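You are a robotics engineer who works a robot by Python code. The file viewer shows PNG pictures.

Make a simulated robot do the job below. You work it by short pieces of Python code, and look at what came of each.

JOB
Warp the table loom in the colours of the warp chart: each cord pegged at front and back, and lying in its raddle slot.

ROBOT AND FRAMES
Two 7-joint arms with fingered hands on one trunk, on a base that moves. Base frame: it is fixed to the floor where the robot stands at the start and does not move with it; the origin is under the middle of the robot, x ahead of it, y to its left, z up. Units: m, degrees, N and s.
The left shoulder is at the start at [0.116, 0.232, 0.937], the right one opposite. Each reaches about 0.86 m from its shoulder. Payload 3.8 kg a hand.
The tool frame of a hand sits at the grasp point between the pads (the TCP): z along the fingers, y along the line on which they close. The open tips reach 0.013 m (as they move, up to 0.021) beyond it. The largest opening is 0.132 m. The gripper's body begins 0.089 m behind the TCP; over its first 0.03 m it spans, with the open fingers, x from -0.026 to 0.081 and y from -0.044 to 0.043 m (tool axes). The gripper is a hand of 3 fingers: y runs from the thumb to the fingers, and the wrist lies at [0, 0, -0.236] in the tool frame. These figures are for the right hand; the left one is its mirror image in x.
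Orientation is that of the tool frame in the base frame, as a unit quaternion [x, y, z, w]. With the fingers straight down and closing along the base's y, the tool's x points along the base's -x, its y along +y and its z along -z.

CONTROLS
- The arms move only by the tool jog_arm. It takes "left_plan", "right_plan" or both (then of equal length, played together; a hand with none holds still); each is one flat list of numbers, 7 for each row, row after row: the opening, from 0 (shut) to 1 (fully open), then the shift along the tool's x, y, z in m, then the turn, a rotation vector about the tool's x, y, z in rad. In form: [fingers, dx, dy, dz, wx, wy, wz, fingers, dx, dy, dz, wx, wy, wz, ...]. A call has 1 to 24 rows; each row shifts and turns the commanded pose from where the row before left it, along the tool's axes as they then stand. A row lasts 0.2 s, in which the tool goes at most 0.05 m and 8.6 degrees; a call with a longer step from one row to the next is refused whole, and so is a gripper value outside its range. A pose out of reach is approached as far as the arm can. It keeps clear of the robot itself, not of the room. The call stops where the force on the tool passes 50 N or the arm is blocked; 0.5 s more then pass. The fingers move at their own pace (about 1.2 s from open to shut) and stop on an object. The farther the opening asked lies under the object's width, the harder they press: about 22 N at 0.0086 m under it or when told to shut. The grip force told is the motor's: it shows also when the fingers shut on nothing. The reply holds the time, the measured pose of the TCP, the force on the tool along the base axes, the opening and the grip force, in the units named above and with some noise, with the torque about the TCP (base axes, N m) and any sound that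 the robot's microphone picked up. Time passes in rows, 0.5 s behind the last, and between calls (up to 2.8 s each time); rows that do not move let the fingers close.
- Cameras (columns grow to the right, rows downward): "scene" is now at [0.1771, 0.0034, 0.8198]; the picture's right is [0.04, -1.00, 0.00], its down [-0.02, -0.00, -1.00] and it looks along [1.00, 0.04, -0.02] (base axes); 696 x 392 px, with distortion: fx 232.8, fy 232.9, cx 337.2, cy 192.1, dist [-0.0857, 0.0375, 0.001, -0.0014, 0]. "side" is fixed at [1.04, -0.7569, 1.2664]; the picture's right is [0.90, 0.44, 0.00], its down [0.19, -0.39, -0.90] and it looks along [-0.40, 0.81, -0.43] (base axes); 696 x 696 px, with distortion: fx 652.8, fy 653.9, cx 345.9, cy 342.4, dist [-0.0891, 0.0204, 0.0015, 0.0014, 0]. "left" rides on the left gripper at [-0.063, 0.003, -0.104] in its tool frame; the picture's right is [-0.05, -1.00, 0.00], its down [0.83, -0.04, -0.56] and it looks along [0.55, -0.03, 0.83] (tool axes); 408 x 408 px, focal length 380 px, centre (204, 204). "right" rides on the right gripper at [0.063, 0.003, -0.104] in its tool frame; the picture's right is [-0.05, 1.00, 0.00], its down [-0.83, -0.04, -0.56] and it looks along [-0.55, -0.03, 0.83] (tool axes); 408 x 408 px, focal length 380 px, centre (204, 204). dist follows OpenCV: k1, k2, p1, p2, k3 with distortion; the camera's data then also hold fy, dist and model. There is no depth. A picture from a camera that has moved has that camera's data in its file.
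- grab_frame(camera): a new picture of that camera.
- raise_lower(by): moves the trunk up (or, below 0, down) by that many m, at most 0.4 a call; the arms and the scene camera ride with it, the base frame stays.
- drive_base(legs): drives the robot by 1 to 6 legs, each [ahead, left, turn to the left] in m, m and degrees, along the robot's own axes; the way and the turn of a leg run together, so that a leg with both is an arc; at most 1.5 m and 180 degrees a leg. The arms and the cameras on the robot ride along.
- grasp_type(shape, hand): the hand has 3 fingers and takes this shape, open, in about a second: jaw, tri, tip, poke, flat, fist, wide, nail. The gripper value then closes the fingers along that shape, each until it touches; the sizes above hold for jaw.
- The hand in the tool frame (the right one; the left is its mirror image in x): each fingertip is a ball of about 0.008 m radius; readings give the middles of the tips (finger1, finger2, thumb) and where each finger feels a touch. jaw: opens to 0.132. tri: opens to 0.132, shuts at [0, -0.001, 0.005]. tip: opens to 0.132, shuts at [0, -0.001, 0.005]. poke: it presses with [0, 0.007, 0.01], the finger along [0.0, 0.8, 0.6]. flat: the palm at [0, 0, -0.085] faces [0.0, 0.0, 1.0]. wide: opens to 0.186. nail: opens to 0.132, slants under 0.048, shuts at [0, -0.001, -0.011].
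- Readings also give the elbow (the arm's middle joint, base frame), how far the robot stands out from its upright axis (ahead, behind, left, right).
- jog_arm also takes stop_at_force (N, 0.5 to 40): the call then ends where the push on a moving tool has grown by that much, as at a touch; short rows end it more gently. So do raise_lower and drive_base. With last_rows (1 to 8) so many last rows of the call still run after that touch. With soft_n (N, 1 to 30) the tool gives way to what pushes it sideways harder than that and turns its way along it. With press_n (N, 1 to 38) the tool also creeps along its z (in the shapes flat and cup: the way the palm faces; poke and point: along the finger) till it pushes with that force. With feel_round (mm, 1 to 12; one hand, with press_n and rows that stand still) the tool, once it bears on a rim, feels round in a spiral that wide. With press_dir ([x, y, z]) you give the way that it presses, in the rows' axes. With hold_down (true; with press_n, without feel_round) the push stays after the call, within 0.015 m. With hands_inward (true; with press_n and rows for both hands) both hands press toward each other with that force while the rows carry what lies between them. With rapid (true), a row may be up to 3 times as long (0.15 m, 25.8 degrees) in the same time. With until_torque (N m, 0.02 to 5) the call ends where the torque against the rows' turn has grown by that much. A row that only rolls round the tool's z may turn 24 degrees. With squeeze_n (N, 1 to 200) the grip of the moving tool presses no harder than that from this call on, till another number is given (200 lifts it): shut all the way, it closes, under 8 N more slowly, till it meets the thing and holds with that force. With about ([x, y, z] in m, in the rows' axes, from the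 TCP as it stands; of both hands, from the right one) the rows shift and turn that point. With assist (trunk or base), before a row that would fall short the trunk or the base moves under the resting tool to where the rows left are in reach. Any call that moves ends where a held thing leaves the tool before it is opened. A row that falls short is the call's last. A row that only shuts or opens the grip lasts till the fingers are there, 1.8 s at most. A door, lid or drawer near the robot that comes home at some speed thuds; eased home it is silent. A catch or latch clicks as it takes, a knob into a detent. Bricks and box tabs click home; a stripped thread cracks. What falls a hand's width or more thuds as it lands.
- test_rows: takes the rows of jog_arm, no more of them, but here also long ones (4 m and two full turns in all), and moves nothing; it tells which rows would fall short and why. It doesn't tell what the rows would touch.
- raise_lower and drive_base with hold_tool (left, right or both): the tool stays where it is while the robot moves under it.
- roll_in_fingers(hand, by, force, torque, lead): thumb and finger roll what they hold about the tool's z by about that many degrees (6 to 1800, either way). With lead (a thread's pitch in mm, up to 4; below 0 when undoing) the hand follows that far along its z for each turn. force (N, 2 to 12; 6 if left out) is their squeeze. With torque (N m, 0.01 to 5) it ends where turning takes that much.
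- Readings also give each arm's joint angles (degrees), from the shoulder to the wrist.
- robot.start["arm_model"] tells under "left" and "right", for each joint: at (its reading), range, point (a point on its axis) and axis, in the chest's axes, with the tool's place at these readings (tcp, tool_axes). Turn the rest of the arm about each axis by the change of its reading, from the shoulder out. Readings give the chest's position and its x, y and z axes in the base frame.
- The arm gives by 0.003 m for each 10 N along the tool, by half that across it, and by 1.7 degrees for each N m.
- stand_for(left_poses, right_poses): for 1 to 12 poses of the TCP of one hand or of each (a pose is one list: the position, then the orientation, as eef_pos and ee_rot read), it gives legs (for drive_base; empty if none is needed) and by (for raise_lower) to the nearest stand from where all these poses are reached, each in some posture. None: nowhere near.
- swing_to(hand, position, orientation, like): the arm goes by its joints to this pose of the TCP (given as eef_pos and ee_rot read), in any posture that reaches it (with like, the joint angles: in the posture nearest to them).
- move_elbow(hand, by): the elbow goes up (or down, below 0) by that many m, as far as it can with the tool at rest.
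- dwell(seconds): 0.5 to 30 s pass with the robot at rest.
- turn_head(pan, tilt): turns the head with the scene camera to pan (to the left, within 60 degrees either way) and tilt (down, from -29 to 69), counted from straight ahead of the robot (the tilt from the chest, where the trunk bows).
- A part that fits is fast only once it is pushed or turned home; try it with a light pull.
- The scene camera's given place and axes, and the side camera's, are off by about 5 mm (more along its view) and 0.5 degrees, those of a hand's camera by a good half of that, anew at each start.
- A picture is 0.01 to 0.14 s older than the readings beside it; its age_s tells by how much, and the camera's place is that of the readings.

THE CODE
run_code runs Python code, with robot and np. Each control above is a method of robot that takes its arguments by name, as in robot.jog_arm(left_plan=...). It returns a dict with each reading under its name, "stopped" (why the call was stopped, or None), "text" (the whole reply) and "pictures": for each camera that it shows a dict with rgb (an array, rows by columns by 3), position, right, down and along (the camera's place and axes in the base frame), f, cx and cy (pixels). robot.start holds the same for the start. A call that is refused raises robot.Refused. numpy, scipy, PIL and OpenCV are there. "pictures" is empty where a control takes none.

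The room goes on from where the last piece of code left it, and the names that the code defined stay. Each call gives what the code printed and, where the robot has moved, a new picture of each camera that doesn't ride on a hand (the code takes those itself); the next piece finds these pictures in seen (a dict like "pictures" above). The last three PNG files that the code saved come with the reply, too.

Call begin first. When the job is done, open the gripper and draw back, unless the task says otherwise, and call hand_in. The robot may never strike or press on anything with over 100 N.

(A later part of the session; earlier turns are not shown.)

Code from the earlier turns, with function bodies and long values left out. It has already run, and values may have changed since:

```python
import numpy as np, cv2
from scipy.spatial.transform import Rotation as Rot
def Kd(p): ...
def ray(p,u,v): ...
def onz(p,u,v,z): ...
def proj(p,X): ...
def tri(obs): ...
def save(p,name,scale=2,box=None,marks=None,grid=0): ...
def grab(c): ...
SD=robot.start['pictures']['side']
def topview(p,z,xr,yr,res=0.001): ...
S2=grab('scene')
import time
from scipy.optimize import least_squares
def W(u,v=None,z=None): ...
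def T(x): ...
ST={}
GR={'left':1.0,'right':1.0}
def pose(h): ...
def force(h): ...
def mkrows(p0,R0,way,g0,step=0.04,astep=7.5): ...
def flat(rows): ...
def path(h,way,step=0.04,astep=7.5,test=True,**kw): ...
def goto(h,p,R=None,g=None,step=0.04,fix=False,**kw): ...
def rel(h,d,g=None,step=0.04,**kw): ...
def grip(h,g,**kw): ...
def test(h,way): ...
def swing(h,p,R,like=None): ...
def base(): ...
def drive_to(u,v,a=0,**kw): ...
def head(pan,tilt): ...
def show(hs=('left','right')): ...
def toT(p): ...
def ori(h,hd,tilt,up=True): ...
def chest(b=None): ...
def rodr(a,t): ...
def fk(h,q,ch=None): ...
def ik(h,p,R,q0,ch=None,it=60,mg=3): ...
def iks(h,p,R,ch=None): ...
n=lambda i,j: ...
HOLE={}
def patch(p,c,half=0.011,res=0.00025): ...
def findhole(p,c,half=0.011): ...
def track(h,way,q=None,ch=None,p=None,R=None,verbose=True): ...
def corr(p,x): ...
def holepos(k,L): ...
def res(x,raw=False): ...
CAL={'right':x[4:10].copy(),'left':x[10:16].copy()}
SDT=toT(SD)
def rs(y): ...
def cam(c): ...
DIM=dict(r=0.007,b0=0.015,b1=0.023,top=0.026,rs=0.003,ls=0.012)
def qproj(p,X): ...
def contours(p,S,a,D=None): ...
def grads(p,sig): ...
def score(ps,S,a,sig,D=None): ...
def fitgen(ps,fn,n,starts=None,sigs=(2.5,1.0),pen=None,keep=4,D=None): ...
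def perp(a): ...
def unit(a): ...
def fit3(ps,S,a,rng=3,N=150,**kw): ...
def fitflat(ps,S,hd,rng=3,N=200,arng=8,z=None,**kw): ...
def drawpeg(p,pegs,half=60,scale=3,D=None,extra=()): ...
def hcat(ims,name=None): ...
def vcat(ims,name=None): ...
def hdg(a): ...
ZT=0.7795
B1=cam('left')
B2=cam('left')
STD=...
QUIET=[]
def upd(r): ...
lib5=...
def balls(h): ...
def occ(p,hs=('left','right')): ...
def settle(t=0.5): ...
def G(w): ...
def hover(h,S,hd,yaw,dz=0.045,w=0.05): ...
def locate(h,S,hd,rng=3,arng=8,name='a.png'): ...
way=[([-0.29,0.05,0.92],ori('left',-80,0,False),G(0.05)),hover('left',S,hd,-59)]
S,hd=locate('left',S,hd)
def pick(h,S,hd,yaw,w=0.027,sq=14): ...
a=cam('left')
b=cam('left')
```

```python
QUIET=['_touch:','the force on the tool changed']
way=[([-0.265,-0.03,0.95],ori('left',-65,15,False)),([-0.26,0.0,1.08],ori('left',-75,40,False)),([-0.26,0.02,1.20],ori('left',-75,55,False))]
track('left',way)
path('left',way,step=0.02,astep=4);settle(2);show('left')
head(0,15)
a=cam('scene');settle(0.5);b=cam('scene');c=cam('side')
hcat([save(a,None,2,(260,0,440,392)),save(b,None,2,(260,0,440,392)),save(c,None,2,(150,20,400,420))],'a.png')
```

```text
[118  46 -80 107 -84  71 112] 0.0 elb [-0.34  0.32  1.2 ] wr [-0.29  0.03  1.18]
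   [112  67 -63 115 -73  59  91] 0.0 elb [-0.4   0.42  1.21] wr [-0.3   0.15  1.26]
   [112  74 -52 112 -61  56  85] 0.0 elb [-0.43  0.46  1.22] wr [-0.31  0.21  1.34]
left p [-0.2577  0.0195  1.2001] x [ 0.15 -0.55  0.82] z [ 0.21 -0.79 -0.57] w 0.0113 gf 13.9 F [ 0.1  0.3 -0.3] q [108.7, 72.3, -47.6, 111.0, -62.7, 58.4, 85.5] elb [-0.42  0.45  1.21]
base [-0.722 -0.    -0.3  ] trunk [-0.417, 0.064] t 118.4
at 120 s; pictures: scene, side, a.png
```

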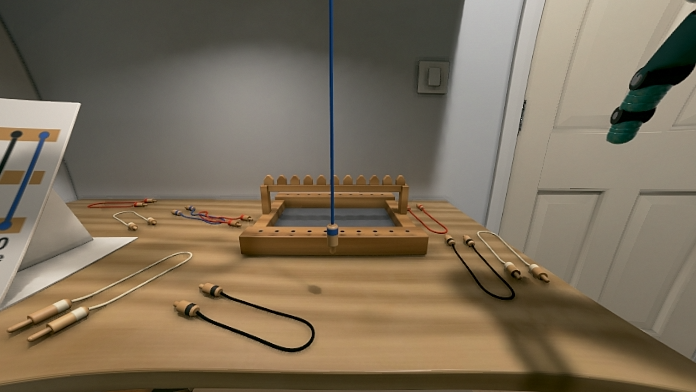

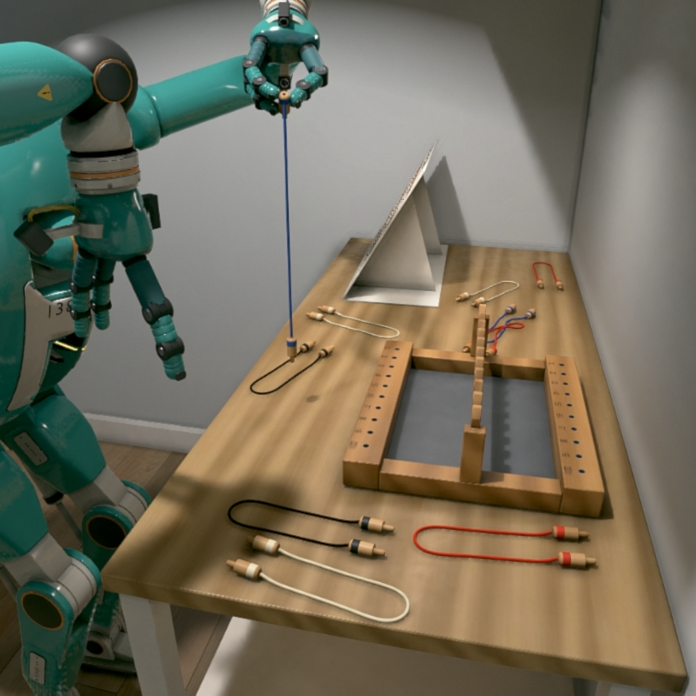

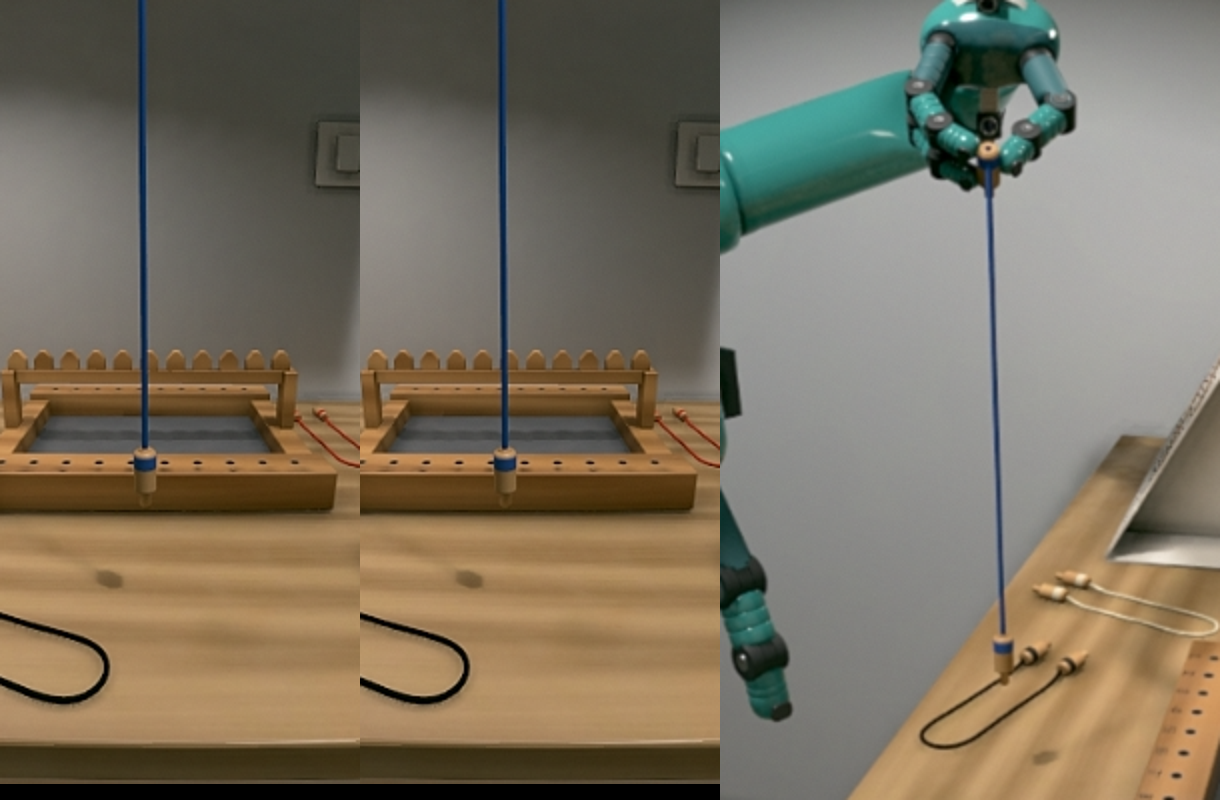

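```python
sc0=cam('scene')
# calibrate scene camera on dark hole dots
def darkspot(p,uv,r=3):
    g=p['rgb'].astype(float)[...,0];x,y=int(round(uv[0])),int(round(uv[1]))
    w=g[y-r:y+r+1,x-r-1:x+r+2];d=np.maximum(np.median(w)-w-15,0)
    j,i=np.unravel_index(d.argmax(),d.shape);m=np.zeros_like(d);m[max(0,j-1):j+2,max(0,i-2):i+3]=1;d=d*m
    Y,X=np.mgrid[y-r:y+r+1,x-r-1:x+r+2];return np.array([(d*X).sum(),(d*Y).sum()])/max(d.sum(),1e-9)
ks=[k for k in HOLE if k!=('f',5) and k!=('f',6)]
ob={k:darkspot(sc0,proj(sc0,HOLE[k]),2) for k in ks}
print({k:(ob[k]-proj(sc0,HOLE[k])).round(1).tolist() for k in ks})
save(sc0,'b.png',5,(230,165,440,265),marks=[proj(sc0,c) for c in HOLE.values()])
X,e=tri([(sc0,332.6,225),(c,291.3,338)]);print(X,e)
Bp=X-[0,0,0.026]
PHI=25
def gpose(h,S,hd,back=0.0,side=0.0,hgt=0.016,phi=None):
    R=ori(h,hd,phi or PHI,False);e=np.array([np.cos(np.radians(hd)),np.sin(np.radians(hd)),0])
    C=np.array(S)+[0,0,hgt]
    return C-R@np.array([0,YOFF,0.0045])-back*e+[0,0,side],R
YOFF=0.003
P_,R_=gpose('right',Bp,75,back=0.05)
way=[([-0.28,-0.15,0.93],R_,G(0.05)),(P_,R_)]
track('right',way);path('right',way);settle();show('right')
a=occ(cam('right'));S,ax,sc,xx=fit3([a,cam('scene')],Bp,[0,0,-1]);print(S,ax,sc,xx)
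hcat([save(a,None,1.5),drawpeg(a,[(S,ax)],70,4)],'a.png')
```

```text
{('f', 1): [-2.3, -1.2], ('b', 1): [-1.4, -1.5], ('f', 2): [-1.9, -1.1], ('b', 2): [-1.2, -1.5], ('f', 3): [-1.7, -1.1], ('b', 3): [-1.0, -1.5], ('f', 4): [-1.5, -1.0], ('b', 4): [-0.9, -1.5], ('b', 5): [1.8, -1.9], ('b', 6): [-0.6, -1.4], ('f', 7): [-0.5, -0.9], ('b', 7): [-0.4, -1.4], ('f', 8): [-0.2, -0.8], ('b', 8): [-0.3, -1.4], ('f', 9): [0.1, -0.8], ('b', 9): [0.0, -1.4], ('f', 10): [0.6, -0.7], ('b', 10): [0.1, -1.4]}
[-0.2532  0.0045  0.8877] [0.0011, 0.0011]
   [  90   82  -62  124  100  -63 -103] 0.0 elb [-0.46 -0.5   1.15] wr [-0.31 -0.25  1.14]
   [ 92  61 -68 117  85 -63 -88] 0.0 elb [-0.39 -0.43  1.11] wr [-0.29 -0.14  1.1 ]
right p [-0.2632 -0.0444  0.88  ] x [-0.23 -0.87 -0.42] z [ 0.11  0.41 -0.91] w 0.0501 gf 0.0 F [-0.1  0.4 -0.2] q [91.4, 60.4, -67.5, 116.7, 85.0, -63.5, -88.7] elb [-0.39 -0.43  1.11]
base [-0.722 -0.    -0.3  ] trunk [-0.417, 0.064] t 122.5
[-0.2533  0.0069  0.8628] [-0.0079  0.0117 -0.9999] 0.5834022177419125 [-0.0644  2.3241  1.088  -0.2566 -0.1198]
at 122 s; pictures: scene, side, b.png, a.png
```

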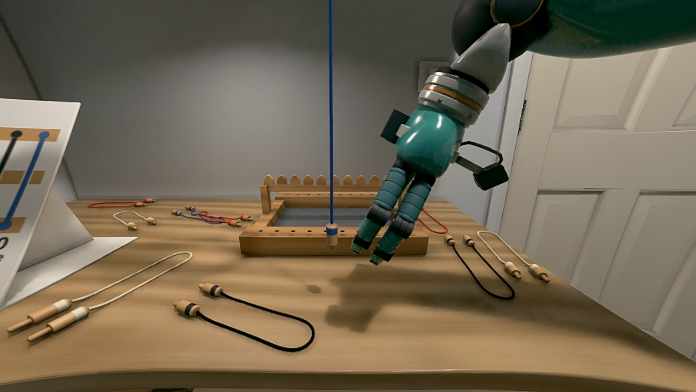

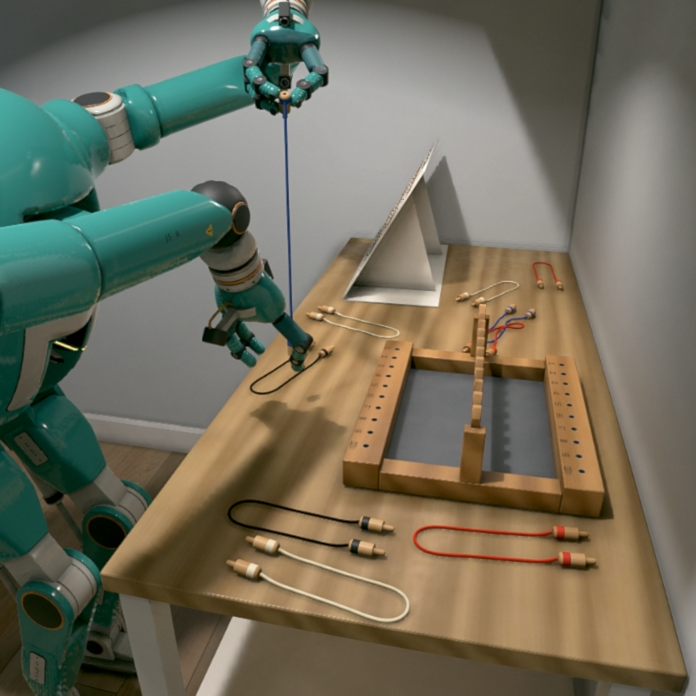

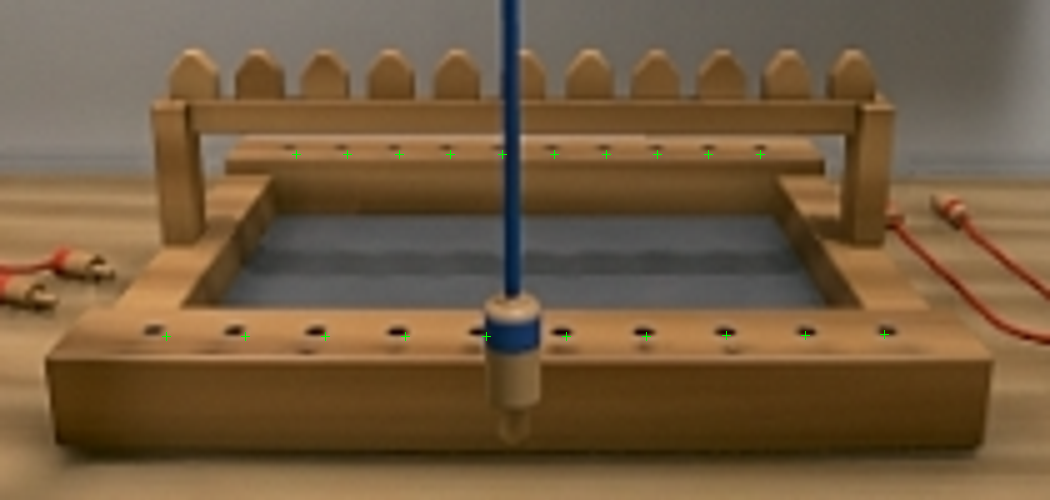

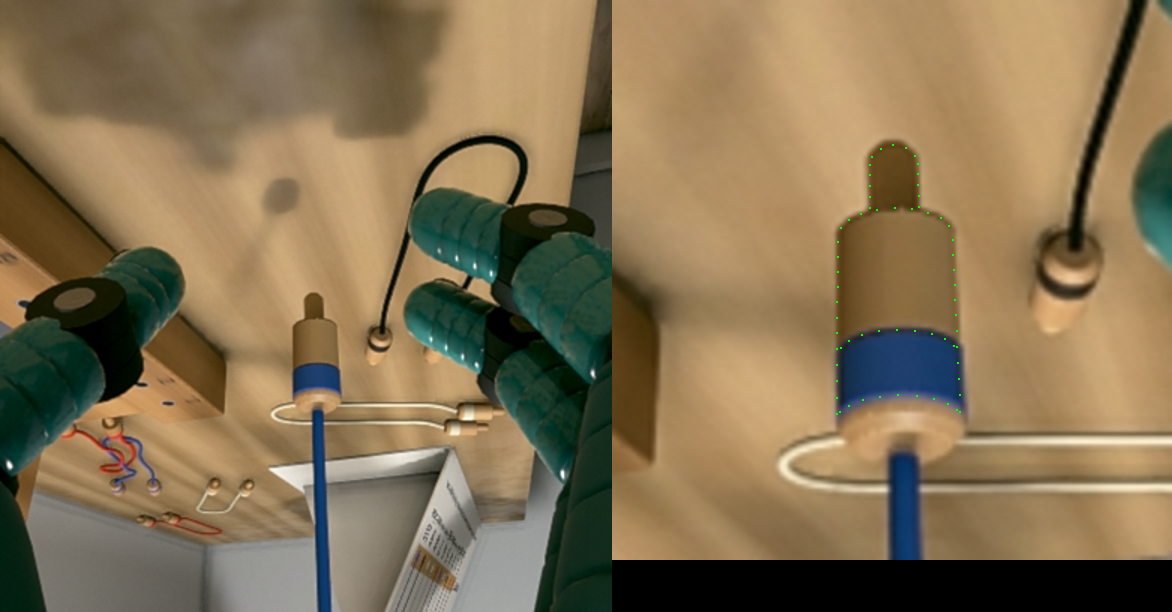

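```python
ob.pop(('b',5))
def rs(y):
    q=corr(sc0,y)
    return np.r_[np.concatenate([(proj(q,HOLE[k])-v)/0.2 for k,v in ob.items()]),y/np.array([.005,.005,.008,.009,.009,.009])]
so=least_squares(rs,np.zeros(6),x_scale=0.001);CAL['scene']=so.x;print(so.x,np.abs(so.fun[:-6]).mean()*0.2)
def fitvert(ps,S,rng=3,N=150,sd=None,**kw):
    S=np.array(S,float);a=np.array([0,0,-1.])
    g=np.random.default_rng(0)
    pen=None if sd is None else (lambda x:0.01*np.sum((x/sd)**2))
    return fitgen(ps,lambda x:(S+x*1e-3,a),3,[np.zeros(3)]+list(g.normal(size=(N,3))*rng),pen=pen,**kw)
s1=cam('scene')
S,ax,sc,xx=fitvert([a,s1],S);print(S,sc,xx)
print('from holder',S-pose('left')[0])
YOFF=0.0025
P_,R_=gpose('right',S,75,hgt=0.0165)
goto('right',P_,R_,G(0.036),step=0.012);goto('right',P_,R_);settle()
a=occ(cam('right'));s1=occ(cam('scene'))
S2_,ax,sc,xx=fitvert([a,s1],S,rng=1.5);print(S2_,sc,xx, 'in tool',pose('right')[1].T@(S2_+[0,0,0.0165]-pose('right')[0]))
grip('right',0.0,squeeze_n=16);settle();print(ST['text'].split('right_shape')[1][:330],ST['right_width'],ST['right_grip_force'])
b=occ(cam('right'));s2=occ(cam('scene'))
S3,ax3,sc,xx=fit3([b,s2],S2_,ax,rng=1);print(S3,ax3,sc)
vcat([hcat([drawpeg(a,[(S2_,ax)],70,3),drawpeg(s1,[(S2_,ax)],35,6)]),hcat([drawpeg(b,[(S3,ax3)],70,3),drawpeg(s2,[(S3,ax3)],35,6)])],'a.png')
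```

```text
[ 0.0009  0.0013  0.0088 -0.0044  0.0012 -0.0027] 0.05754200520774542
[-0.2538  0.005   0.8637] 0.5757271558537769 [-0.4999 -1.8979  0.9533]
from holder [ 0.0036 -0.0128 -0.3363]
[-0.2531  0.0044  0.863 ] 0.4513594947105042 [ 0.7572 -0.5904 -0.7474] in tool [0.0007 0.0021 0.0035]
: jaw
right_fingertips: [[0.0118, -0.0001, 0.0022], [-0.0121, 0.0116, 0.0051], [0.0001, -0.0077, 0.0017]]
right_touch: [[0.0071, 0.0029, 0.0019], [-0.006, 0.0088, 0.0041], [0.0003, -0.0027, 0.0031]]
right_joint angles: [95.7, 52.4, -69.3, 111.2, 83.8, -64.6, -85.3]
right_elbow: [0.6039, -0.461, 1.1024]
trunk travel left (down, u 0.0036 16.3
[-0.2547  0.0097  0.8661] [-0.1048  0.0626 -0.9925] 0.15918560739885845
at 128 s; pictures: scene, side, a.png
```

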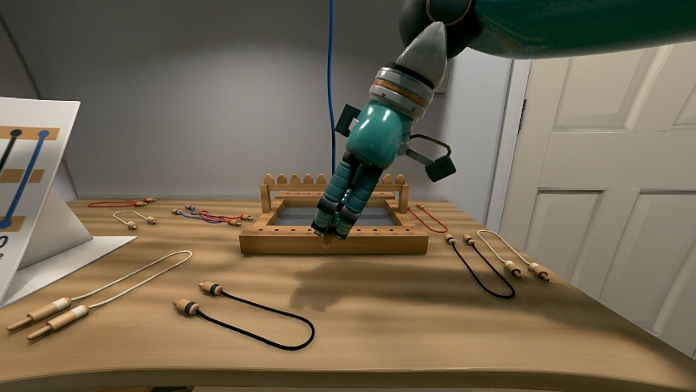

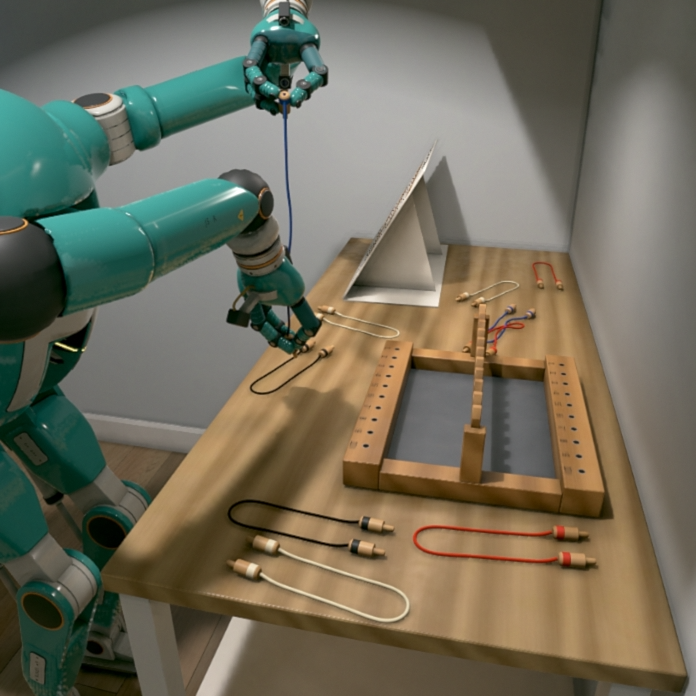

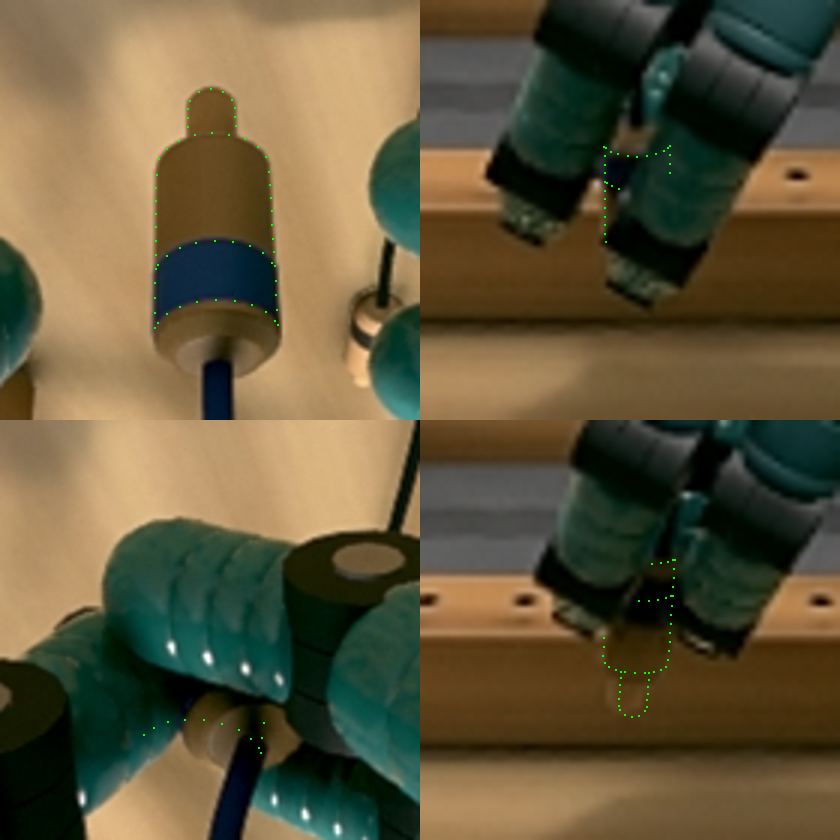

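```python
v0=save(cam('side'),None,6,(270,310,340,380));v1=save(s2,None,6,(300,195,370,265))
def tips(h): 
    t=[l for l in ST['text'].split('\n') if l.startswith(h+'_touch')]
    print('   tips',ST[h+'_fingertips'],'w',ST[h+'_width'],'gf',ST[h+'_grip_force'],t)
grip('right',G(0.04));settle(2)
PHI=40;YOFF=0.001
P_,R_=gpose('right',S,75,hgt=0.0155,back=0.03);goto('right',P_,R_,step=0.012,astep=3)
settle(1.5)
a=occ(cam('right'));s1=occ(cam('scene'))
S,ax,sc,xx=fitvert([a,s1],S,rng=1.5);print(S,sc,xx)
P_,R_=gpose('right',S,75,hgt=0.0155)
goto('right',P_,R_,G(0.03),step=0.01);goto('right',P_,R_);settle()
a=occ(cam('right'))
grip('right',0.0,squeeze_n=6);settle();tips('right');show('right')
b=occ(cam('right'));s2=occ(cam('scene'))
S3,ax3,sc,xx=fit3([b,s2],S,ax,rng=1);print(S3,ax3,sc)
vcat([hcat([v0,v1]),hcat([drawpeg(a,[(S,ax)],70,3),drawpeg(b,[(S3,ax3)],70,3),drawpeg(s2,[(S3,ax3)],35,6)])],'a.png')
```

```text
[-0.2552  0.0063  0.8624] 0.5759266396686388 [-1.3223  1.259  -1.2893]
   tips [[0.0111, 0.0118, 0.0059], [-0.0115, 0.0108, 0.0055], [-0.0007, -0.0103, 0.0041]] w 0.005 gf 6.0 ['right_touch: [[0.0067, 0.0078, 0.0069], [-0.0058, 0.0075, 0.0013], [0.0012, -0.0029, 0.0054]]']
right p [-0.2559  0.0019  0.8826] x [-0.19 -0.74 -0.64] z [ 0.16  0.62 -0.77] w 0.005 gf 6.0 F [0.7 0.  0. ] q [85.0, 59.1, -64.8, 117.2, 79.9, -49.2, -89.4] elb [-0.4  -0.43  1.07]
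base [-0.722 -0.    -0.3  ] trunk [-0.417, 0.064] t 139.7
[-0.2559  0.0076  0.8611] [ 0.1863  0.1217 -0.9749] 0.25918222255311557
at 140 s; pictures: scene, side, a.png
```

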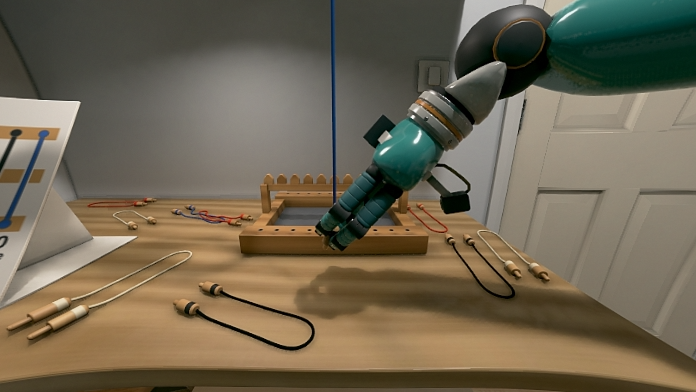

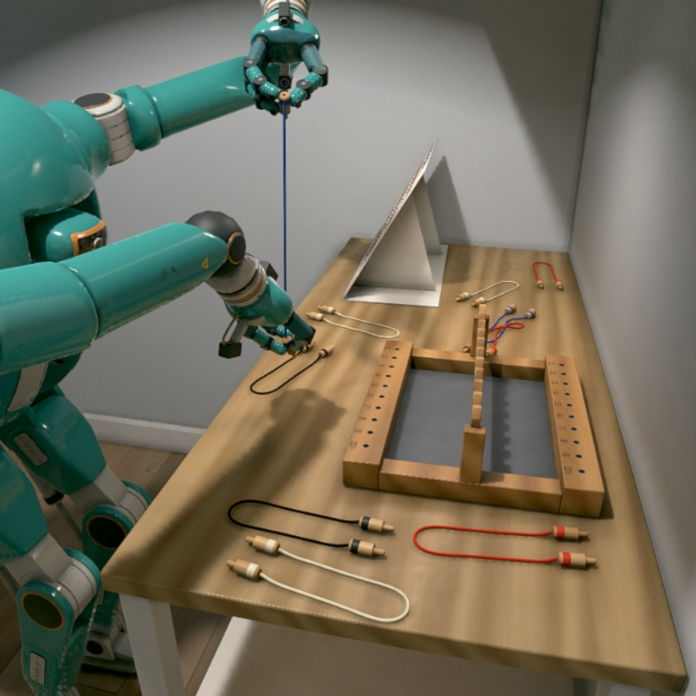

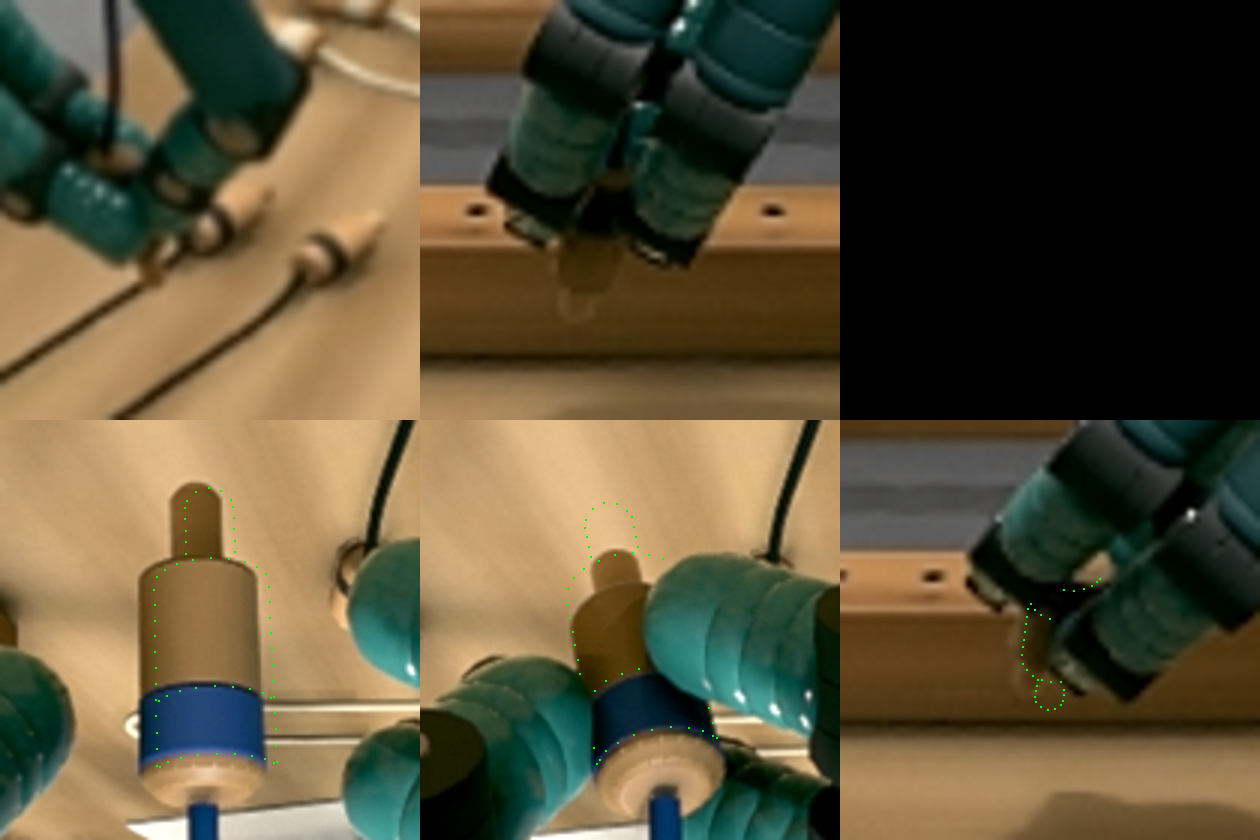

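```python
DIM['r']=0.0069
def green(p):
    f=cv2.GaussianBlur(p['rgb'].astype(np.float32),(0,0),0.8)
    return (f[...,1]>1.25*f[...,0]+2)&(f[...,1]>0.8*f[...,2])
def inhand(h,ps,a0=None,N=600,keep=8,C0=None,ar=4,hr=2.5):
    P,R=ps[0]['pose'];sg=1 if h=='right' else -1
    C0=np.array([0,0.003,0.005]) if C0 is None else C0
    a0=np.array([sg*np.sin(np.radians(28)),0,np.cos(np.radians(28))]) if a0 is None else a0
    b=np.array([0,1.,0]);b=unit(b-(b@a0)*a0);c=np.cross(a0,b)
    def fn(x):
        aa=unit(a0+0.05*(x[3]*b+x[4]*c));C=C0+(x[0]*b+x[1]*c)*1e-3
        return P+R@(C+aa*(0.0155+x[2]*1e-3)),R@aa
    g=np.random.default_rng(0)
    pen=lambda x:0.004*((x[0]/2)**2+(x[1]/1.5)**2)
    S,a,sc,x=fitgen(ps,fn,5,[np.zeros(5)]+list(g.normal(size=(N,5))*[1.2,0.8,hr,ar*0.7,ar]),pen=pen,keep=keep,sigs=(2.0,1.0))
    St,at=R.T@(S-P),R.T@a
    print('inhand S',St,'a',at,'phi',round(np.degrees(np.arctan2(sg*at[0],at[2])),1),'roll',round(np.degrees(np.arcsin(at[1])),1),'score',round(sc,2),x.round(1))
    return St,at,S,a
t0=time.time()
St,at,S3,ax3=inhand('right',[b]);print(time.time()-t0)
St2,at2,S4,ax4=inhand('right',[b,s2])
hcat([drawpeg(b,[(S3,ax3)],60,4),drawpeg(s2,[(S3,ax3)],30,8),drawpeg(b,[(S4,ax4)],60,4)],'a.png')
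```

```text
inhand S [0.0064 0.0022 0.0169] a [ 0.3282 -0.1256  0.9362] phi 19.3 roll -7.2 score 0.44 [ 0.9 -2.1 -1.7 -2.6  3.1]
3.342729330062866
inhand S [0.0058 0.002  0.0182] a [ 0.3334 -0.1335  0.9333] phi 19.7 roll -7.7 score 0.3 [ 1.  -1.1 -0.8 -2.7  2.9]
at 140 s; pictures: a.png
```

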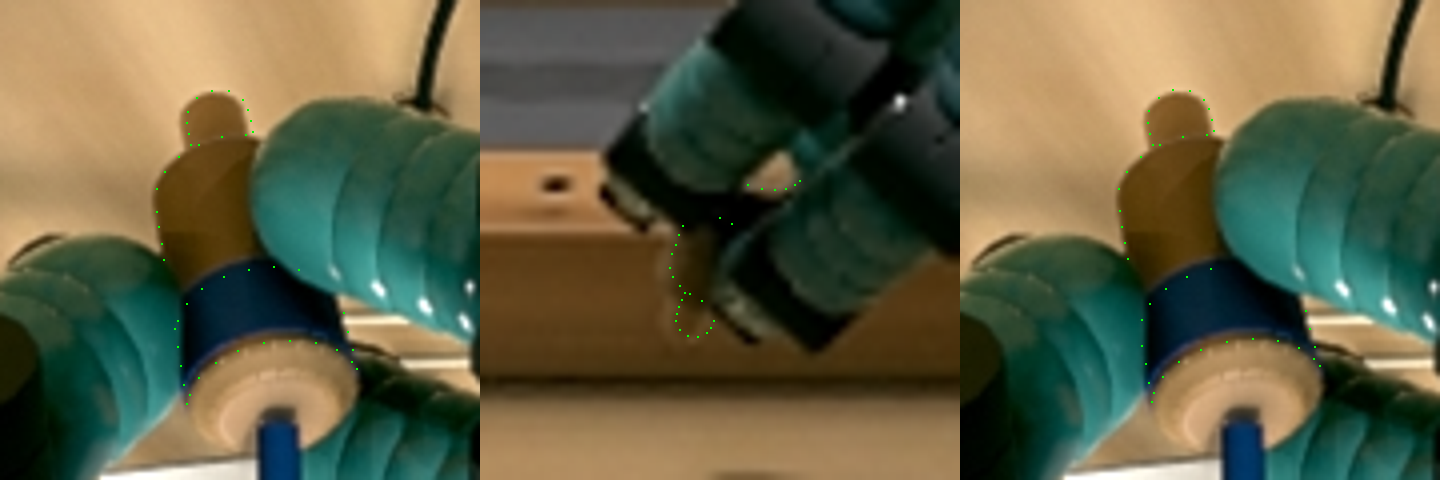

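```python
lib6=r'''
def path2(wl,wr,step=0.03,astep=6,**kw):
    cur={h:pose(h) for h in ('left','right')};rows={'left':[],'right':[]};g=dict(GR)
    for a,b in zip(wl,wr):
        tg={'left':a,'right':b};n=1
        for h in tg:
            if tg[h] is None: tg[h]=cur[h]
            p,R=cur[h];R1=tg[h][1] if tg[h][1] is not None else R
            n=max(n,np.linalg.norm(np.array(tg[h][0])-p)/step,np.degrees(Rot.from_matrix(R.T@R1).magnitude())/astep)
        n=int(np.ceil(n-1e-9))
        for h in tg:
            p,R=cur[h];w=tg[h];p1=np.array(w[0],float);R1=w[1] if w[1] is not None else R
            if len(w)>2 and w[2] is not None: g[h]=w[2]
            rv=Rot.from_matrix(R.T@R1).as_rotvec();dR=Rot.from_rotvec(rv/n).as_matrix()
            for i in range(n):
                rows[h].append([g[h],*(R.T@(p1-p)/n),*(rv/n)]);R=R@dR
            cur[h]=(p1,R1)
    for i in range(0,len(rows['left']),24):
        r=upd(robot.jog_arm(left_plan=flat(rows['left'][i:i+24]),right_plan=flat(rows['right'][i:i+24]),**kw))
        for h in rows: GR[h]=rows[h][i:i+24][-1][0]
        if r['stopped']: break
    return r
LC=0.3185
IN={}
def top(h):
    P,R=pose(h);St,at=IN[h];return P+R@(St-0.026*at)
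def attop(h,X,R):
    St,at=IN[h];return np.array(X)-R@(St-0.026*at),R
'''
open('lib6.py','w').write(lib6); exec(lib6)
IN['right']=(St2,at2)
l=occ(cam('left'),('left',))
Sl,al,Sw,aw=inhand('left',[l],a0=np.array([-1.,0,0]),C0=np.array([0,0,0.0065]),ar=1.5);IN['left']=(Sl,al)
print(top('left'),top('right'),np.linalg.norm(top('left')-top('right')))
Rl=ori('left',-75,55,False);Rr=ori('right',75,40,False)
wl=[attop('left',[-0.26,0.09,1.15],Rl),attop('left',[-0.26,0.125,1.04],Rl),attop('left',[-0.26,0.09,0.93],Rl),attop('left',[-0.26,0.005,0.887],Rl)]
wr=[attop('right',[-0.26,-0.08,0.93],Rr),attop('right',[-0.26,-0.125,1.04],Rr),attop('right',[-0.26,-0.08,1.15],Rr),attop('right',[-0.26,0.0,1.195],Rr)]
track('left',wl);track('right',wr)
hcat([drawpeg(l,[(Sw,aw)],70,3)],'a.png')
```

```text
inhand S [-0.016   0.0002  0.0036] a [-0.993   0.0172 -0.1166] phi 96.7 roll 1.0 score 0.54 [-0.1  1.   0.6  0.3  2.3]
[-0.2543  0.0072  1.2042] [-0.2617  0.0017  0.889 ] 0.3153277157862128
   [ 94  87 -43 117 -53  55  70] 0.0 elb [-0.49  0.51  1.18] wr [-0.31  0.29  1.28]
   [ 75  92 -44 122 -52  43  53] 0.0 elb [-0.52  0.53  1.16] wr [-0.31  0.32  1.17]
   [ 69  82 -54 123 -70  32  57] 0.0 elb [-0.49  0.52  1.1 ] wr [-0.31  0.29  1.06]
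   [ 76  67 -65 122 -99  29  83] 0.0001 elb [-0.43  0.47  1.06] wr [-0.31  0.2   1.02]
   [  81   74  -57  121   95  -51 -102] 0.0 elb [-0.44 -0.48  1.1 ] wr [-0.29 -0.23  1.1 ]
   [  84   81  -42  118  112  -65 -108] 0.0 elb [-0.47 -0.5   1.14] wr [-0.29 -0.27  1.21]
   [101  71 -39 109 113 -78 -97] 0.0 elb [-0.42 -0.45  1.18] wr [-0.29 -0.23  1.32]
   [114  59 -44 102 109 -80 -88] 0.0 elb [-0.38 -0.39  1.21] wr [-0.29 -0.15  1.37]
at 140 s; pictures: a.png
```

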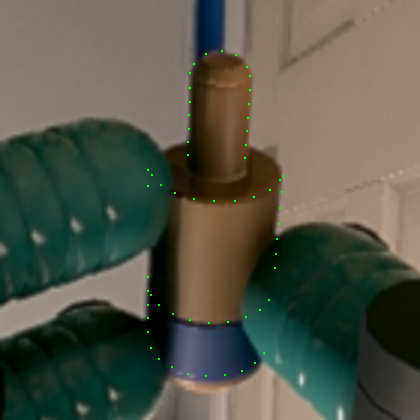

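```python
path2(wl,wr,step=0.025);settle();show()
head(0,5)
v=[save(cam('scene'),None,1.5,(220,0,460,392))]
grip('left',G(0.04));settle(2)
l=occ(cam('left'),('left',));s1=occ(cam('scene'))
S,ax,sc,xx=fitvert([l,s1],top('right')-[0,0,LC+0.026]);print(S,sc,xx)
v+=[save(cam('right'),None,1.3),drawpeg(l,[(S,ax)],70,3)]
hcat(v,'a.png');tips('right')
```

```text
left p [-0.2624  0.0173  0.8829] x [ 0.14 -0.56  0.82] z [ 0.21 -0.79 -0.58] w 0.01 gf 14.4 F [-0.6  0.2 -0.2] q [74.6, 67.3, -64.5, 121.2, -98.4, 28.8, 81.4] elb [-0.44  0.48  1.06]
right p [-0.254  -0.0001  1.1895] x [-0.2  -0.74 -0.64] z [ 0.17  0.62 -0.77] w 0.0057 gf 5.7 F [-0.7 -0.2 -0.1] q [116.8, 61.3, -50.7, 102.1, 112.6, -75.6, -89.6] elb [-0.39 -0.4   1.23]
base [-0.722 -0.    -0.3  ] trunk [-0.417, 0.064] t 145.1
[-0.2571 -0.0038  0.8552] 0.21449458857804685 [ 2.5821 -3.4101  3.8072]
   tips [[0.012, 0.0116, 0.0049], [-0.0116, 0.011, 0.0039], [-0.0007, -0.0103, 0.0041]] w 0.0057 gf 6.2 ['right_touch: [[0.0074, 0.0081, 0.0058], [-0.0065, 0.0087, 0.002], [0.0011, -0.0028, 0.004]]']
at 151 s; pictures: scene, side, a.png
```

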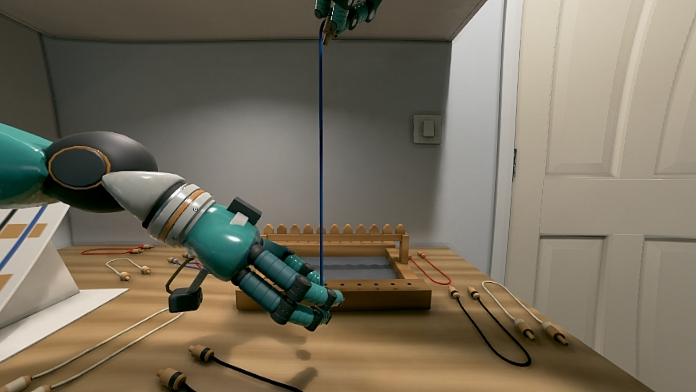

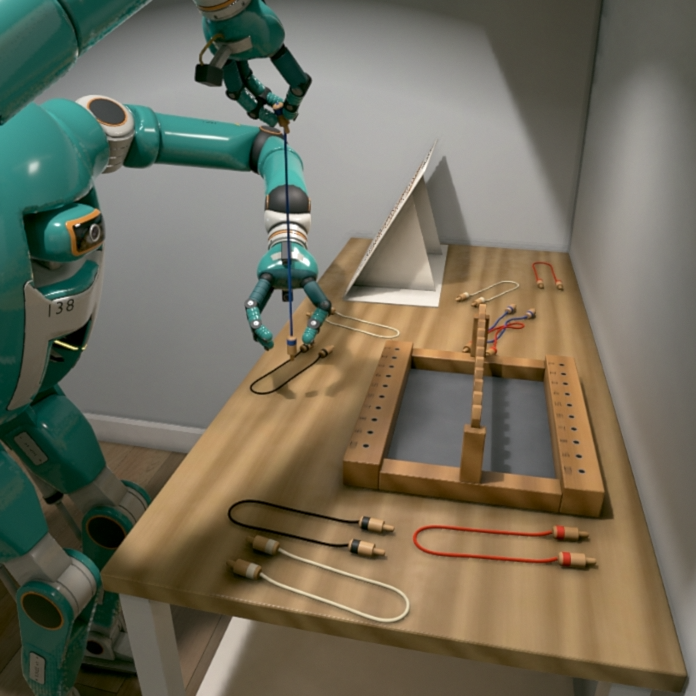

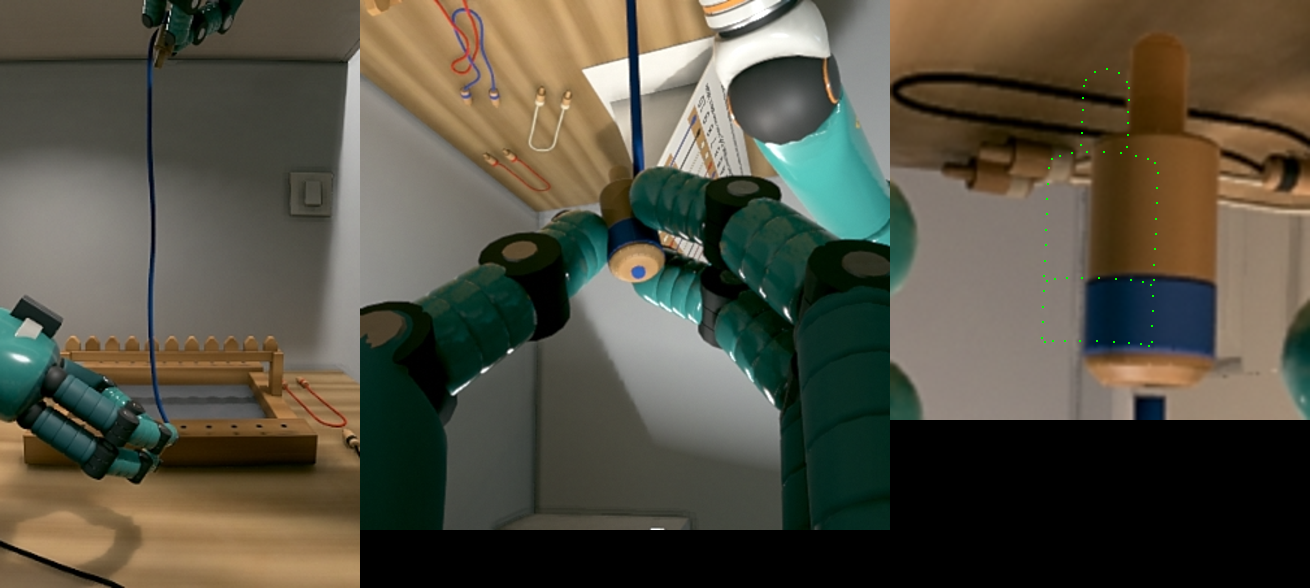

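```python
def findhang(h,S0,rng=5,N=1200,other=('scene',)):
    ps=[occ(cam(h))]+[occ(cam(c)) for c in other]
    S,ax,sc,xx=fitvert(ps,S0,rng=rng,N=N,keep=6,sigs=(2.5,1.0))
    print('hang',S,'score',round(sc,2),[round(score([p],S,ax,1.0),2) for p in ps],'shift',xx.round(1))
    return S,sc,hcat([drawpeg(ps[0],[(S,ax)],55,3),drawpeg(ps[1],[(S,ax)],27,6)])
S0=top('right')-[0,0,LC+0.026]
P_,R_=gpose('left',S0,-75,hgt=0.0155,back=0.04);goto('left',P_,R_,step=0.012,astep=3);settle(1)
S,sc,im=findhang('left',S0);im.save('a.png')
```

```text
hang [-0.2573  0.0148  0.8576] score 0.54 [np.float64(0.63), np.float64(0.46)] shift [ 2.4 15.2  6.2]
at 155 s; pictures: scene, side, a.png
```

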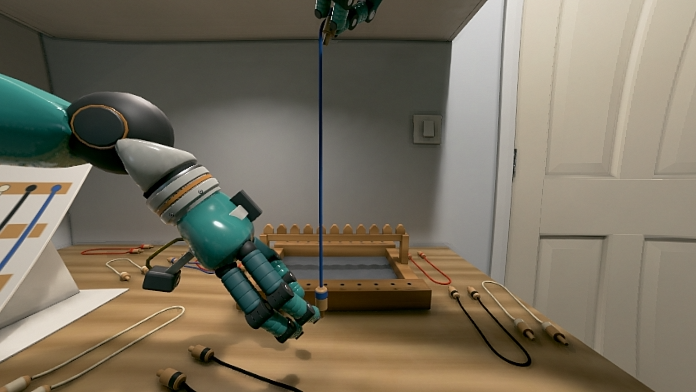

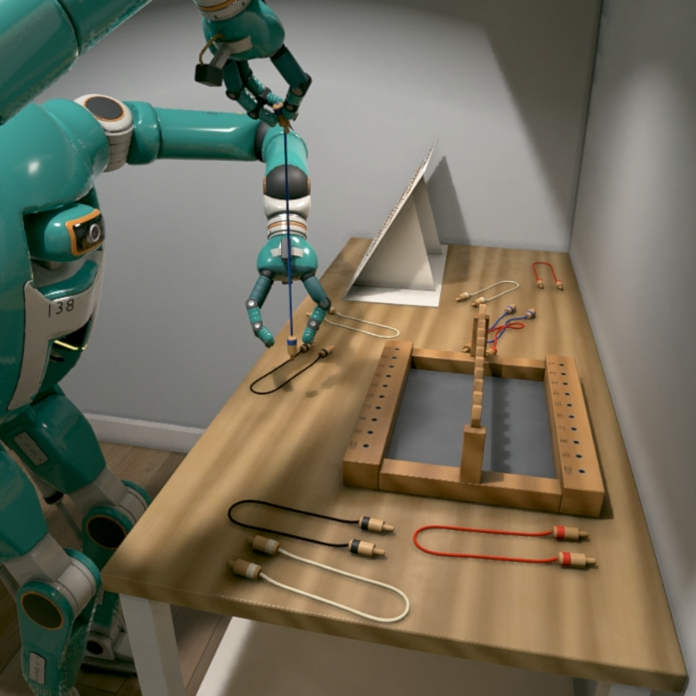

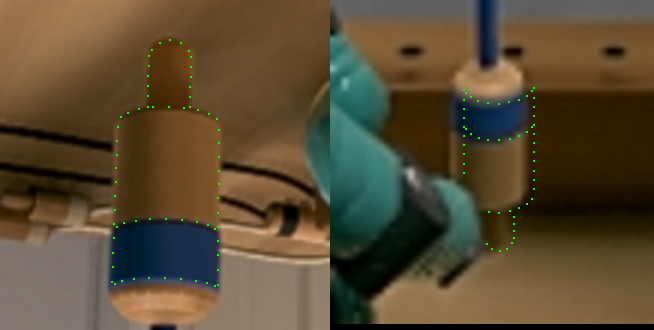

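```python
S=S+[0,0.001,0]
YOFF=-0.002
P_,R_=gpose('left',S,-75,hgt=0.0155)
goto('left',P_,R_,G(0.03),step=0.01);goto('left',P_,R_);settle()
a=occ(cam('left'),('left',))
grip('left',0.0,squeeze_n=6);settle();tips('left')
b=occ(cam('left'),('left',))
St,at,S3,ax3=inhand('left',[b]);IN['left']=(St,at)
hcat([drawpeg(a,[(S,ax)],60,4),drawpeg(b,[(S3,ax3)],60,4)],'a.png')
```

```text
tips [[-0.0115, 0.0124, 0.0067], [0.0121, 0.0067, 0.0054], [0.0008, -0.0093, 0.0047]] w 0.0035 gf 6.0 ['left_touch: [[-0.0073, 0.0094, 0.0058], [0.0062, 0.0061, 0.0022], [-0.0015, -0.0035, 0.0041]]']
inhand S [-0.0063  0.0003  0.0186] a [-0.2663 -0.1303  0.955 ] phi 15.6 roll -7.5 score 0.42 [-0.7  2.5 -0.1 -2.7 -4.4]
at 160 s; pictures: scene, side, a.png
```

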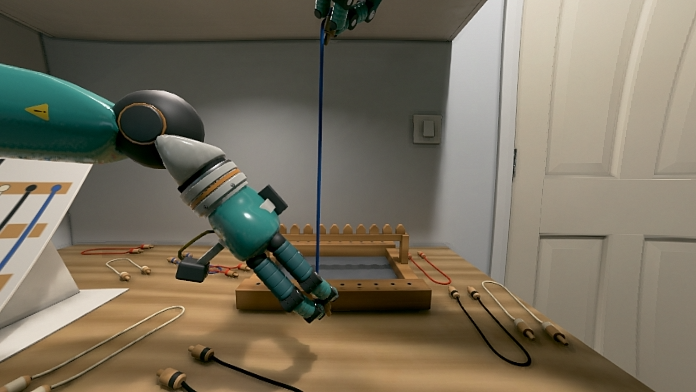

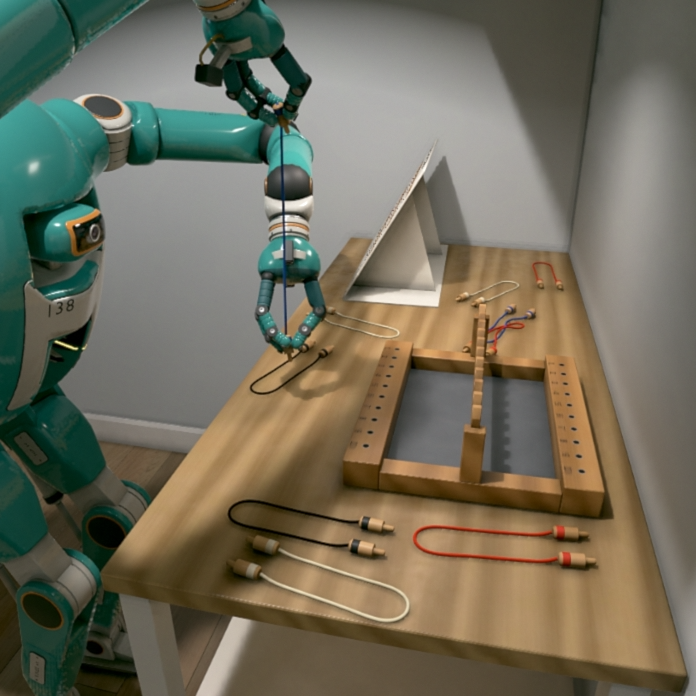

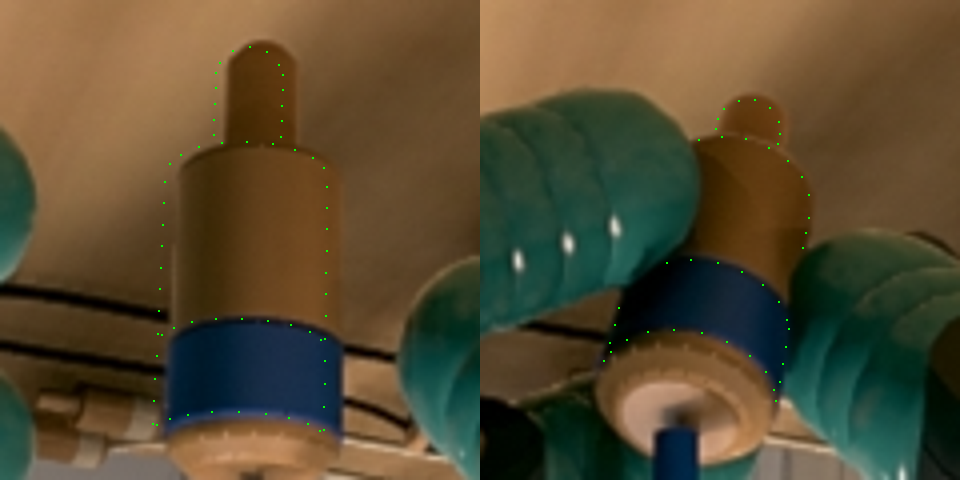

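```python
def upright(h,hd):
    St,at=IN[h];sg=1 if h=='right' else -1
    R=ori(h,hd,np.degrees(np.arctan2(sg*at[0],at[2])),False)
    a=R@at;k=np.array([0,0,-1.]);ax=np.cross(a,k)
    return Rot.from_rotvec(ax/max(1e-9,np.linalg.norm(ax))*np.arccos(np.clip(a@k,-1,1))).as_matrix()@R
def tip(h):
    P,R=pose(h);St,at=IN[h];return P+R@(St+0.012*at)
def attip(h,X,R):
    St,at=IN[h];return np.array(X)-R@(St+0.012*at),R
n=10;vh=HOLE['b',n][1]
Rr=upright('right',60);Rl=upright('left',-60)
wl=[attop('left',[-0.27,0.09,0.96],Rl),attop('left',[-0.30,0.11,1.03],Rl)]
wr=[attop('right',[-0.24,-0.07,1.13],Rr),attop('right',[-0.18,-0.12,1.03],Rr)]
track('left',wl);track('right',wr)
ch=chest([-0.565,vh+0.08,0])
wl2=[attop('left',[-0.16,vh+0.08,1.06],Rl),attop('left',[-0.11,vh+0.02,1.05],Rl),attop('left',[-0.18,vh,0.91],Rl),attip('left',HOLE['f',n],Rl)]
wr2=[attop('right',[0.1,vh,0.98],Rr),attip('right',HOLE['b',n]+[0,0,0.01],Rr),attip('right',HOLE['b',n]-[0,0,0.012],Rr)]
for h,w in (('left',wl2),('right',wr2)):
    q,e,_=ik(h,*w[0],ST[h+'_joint angles'],ch);print(h);track(h,w,q,ch,*w[0])
path2(wl,wr);show()
head(0,25)
```

```text
[105  67 -71 114 -77  74 102] 0.0 elb [-0.4   0.43  1.17] wr [-0.27  0.16  1.18]
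   [114  74 -70 118 -67  77 102] 0.0 elb [-0.43  0.45  1.22] wr [-0.3   0.18  1.25]
   [119  63 -61  96 115 -89 -82] 0.0001 elb [-0.39 -0.4   1.23] wr [-0.25 -0.16  1.34]
   [107  65 -65  91 109 -82 -96] 0.0 elb [-0.39 -0.42  1.18] wr [-0.19 -0.21  1.24]
left
   [123  56 -71 112 -68  78 116] 0.0 elb [-0.22  0.31  1.24] wr [-0.16  0.02  1.28]
   [126  44 -77  95 -69  76 110] 0.0 elb [-0.2   0.25  1.24] wr [-0.11 -0.04  1.27]
   [116  39 -85 112 -88  62 129] 0.0001 elb [-0.18  0.23  1.18] wr [-0.18 -0.06  1.13]
   [109  36 -85 100 -90  61 118] 0.0001 elb [-0.17  0.23  1.14] wr [-0.13 -0.06  1.08]
right
   [ 108   40  -64   48  101  -85 -116] 0.0001 elb [-0.18 -0.35  1.15] wr [ 0.09 -0.22  1.19]
   [ 101   29  -60   30   95  -79 -129] 0.0002 elb [-0.17 -0.3   1.09] wr [ 0.12 -0.22  1.08]
   [  99   27  -58   28   92  -77 -131] 0.0002 elb [-0.17 -0.29  1.08] wr [ 0.12 -0.22  1.06]
left p [-0.2957  0.1118  1.0221] x [ 0.51 -0.81  0.27] z [ 0.03 -0.3  -0.95] w 0.0025 gf 5.8 F [ 0.8 -0.3 -0.4] q [108.0, 72.9, -61.9, 118.1, -69.2, 81.2, 103.2] elb [-0.42  0.45  1.2 ]
right p [-0.1776 -0.1244  1.0224] x [-0.52 -0.79 -0.33] z [ 0.06  0.35 -0.94] w 0.0056 gf 5.9 F [-0.4  0.2 -0.2] q [107.5, 65.0, -64.4, 92.2, 108.6, -82.2, -95.3] elb [-0.39 -0.42  1.18]
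base [-0.722 -0.    -0.3  ] trunk [-0.417, 0.064] t 162.1
at 164 s; pictures: scene, side
```

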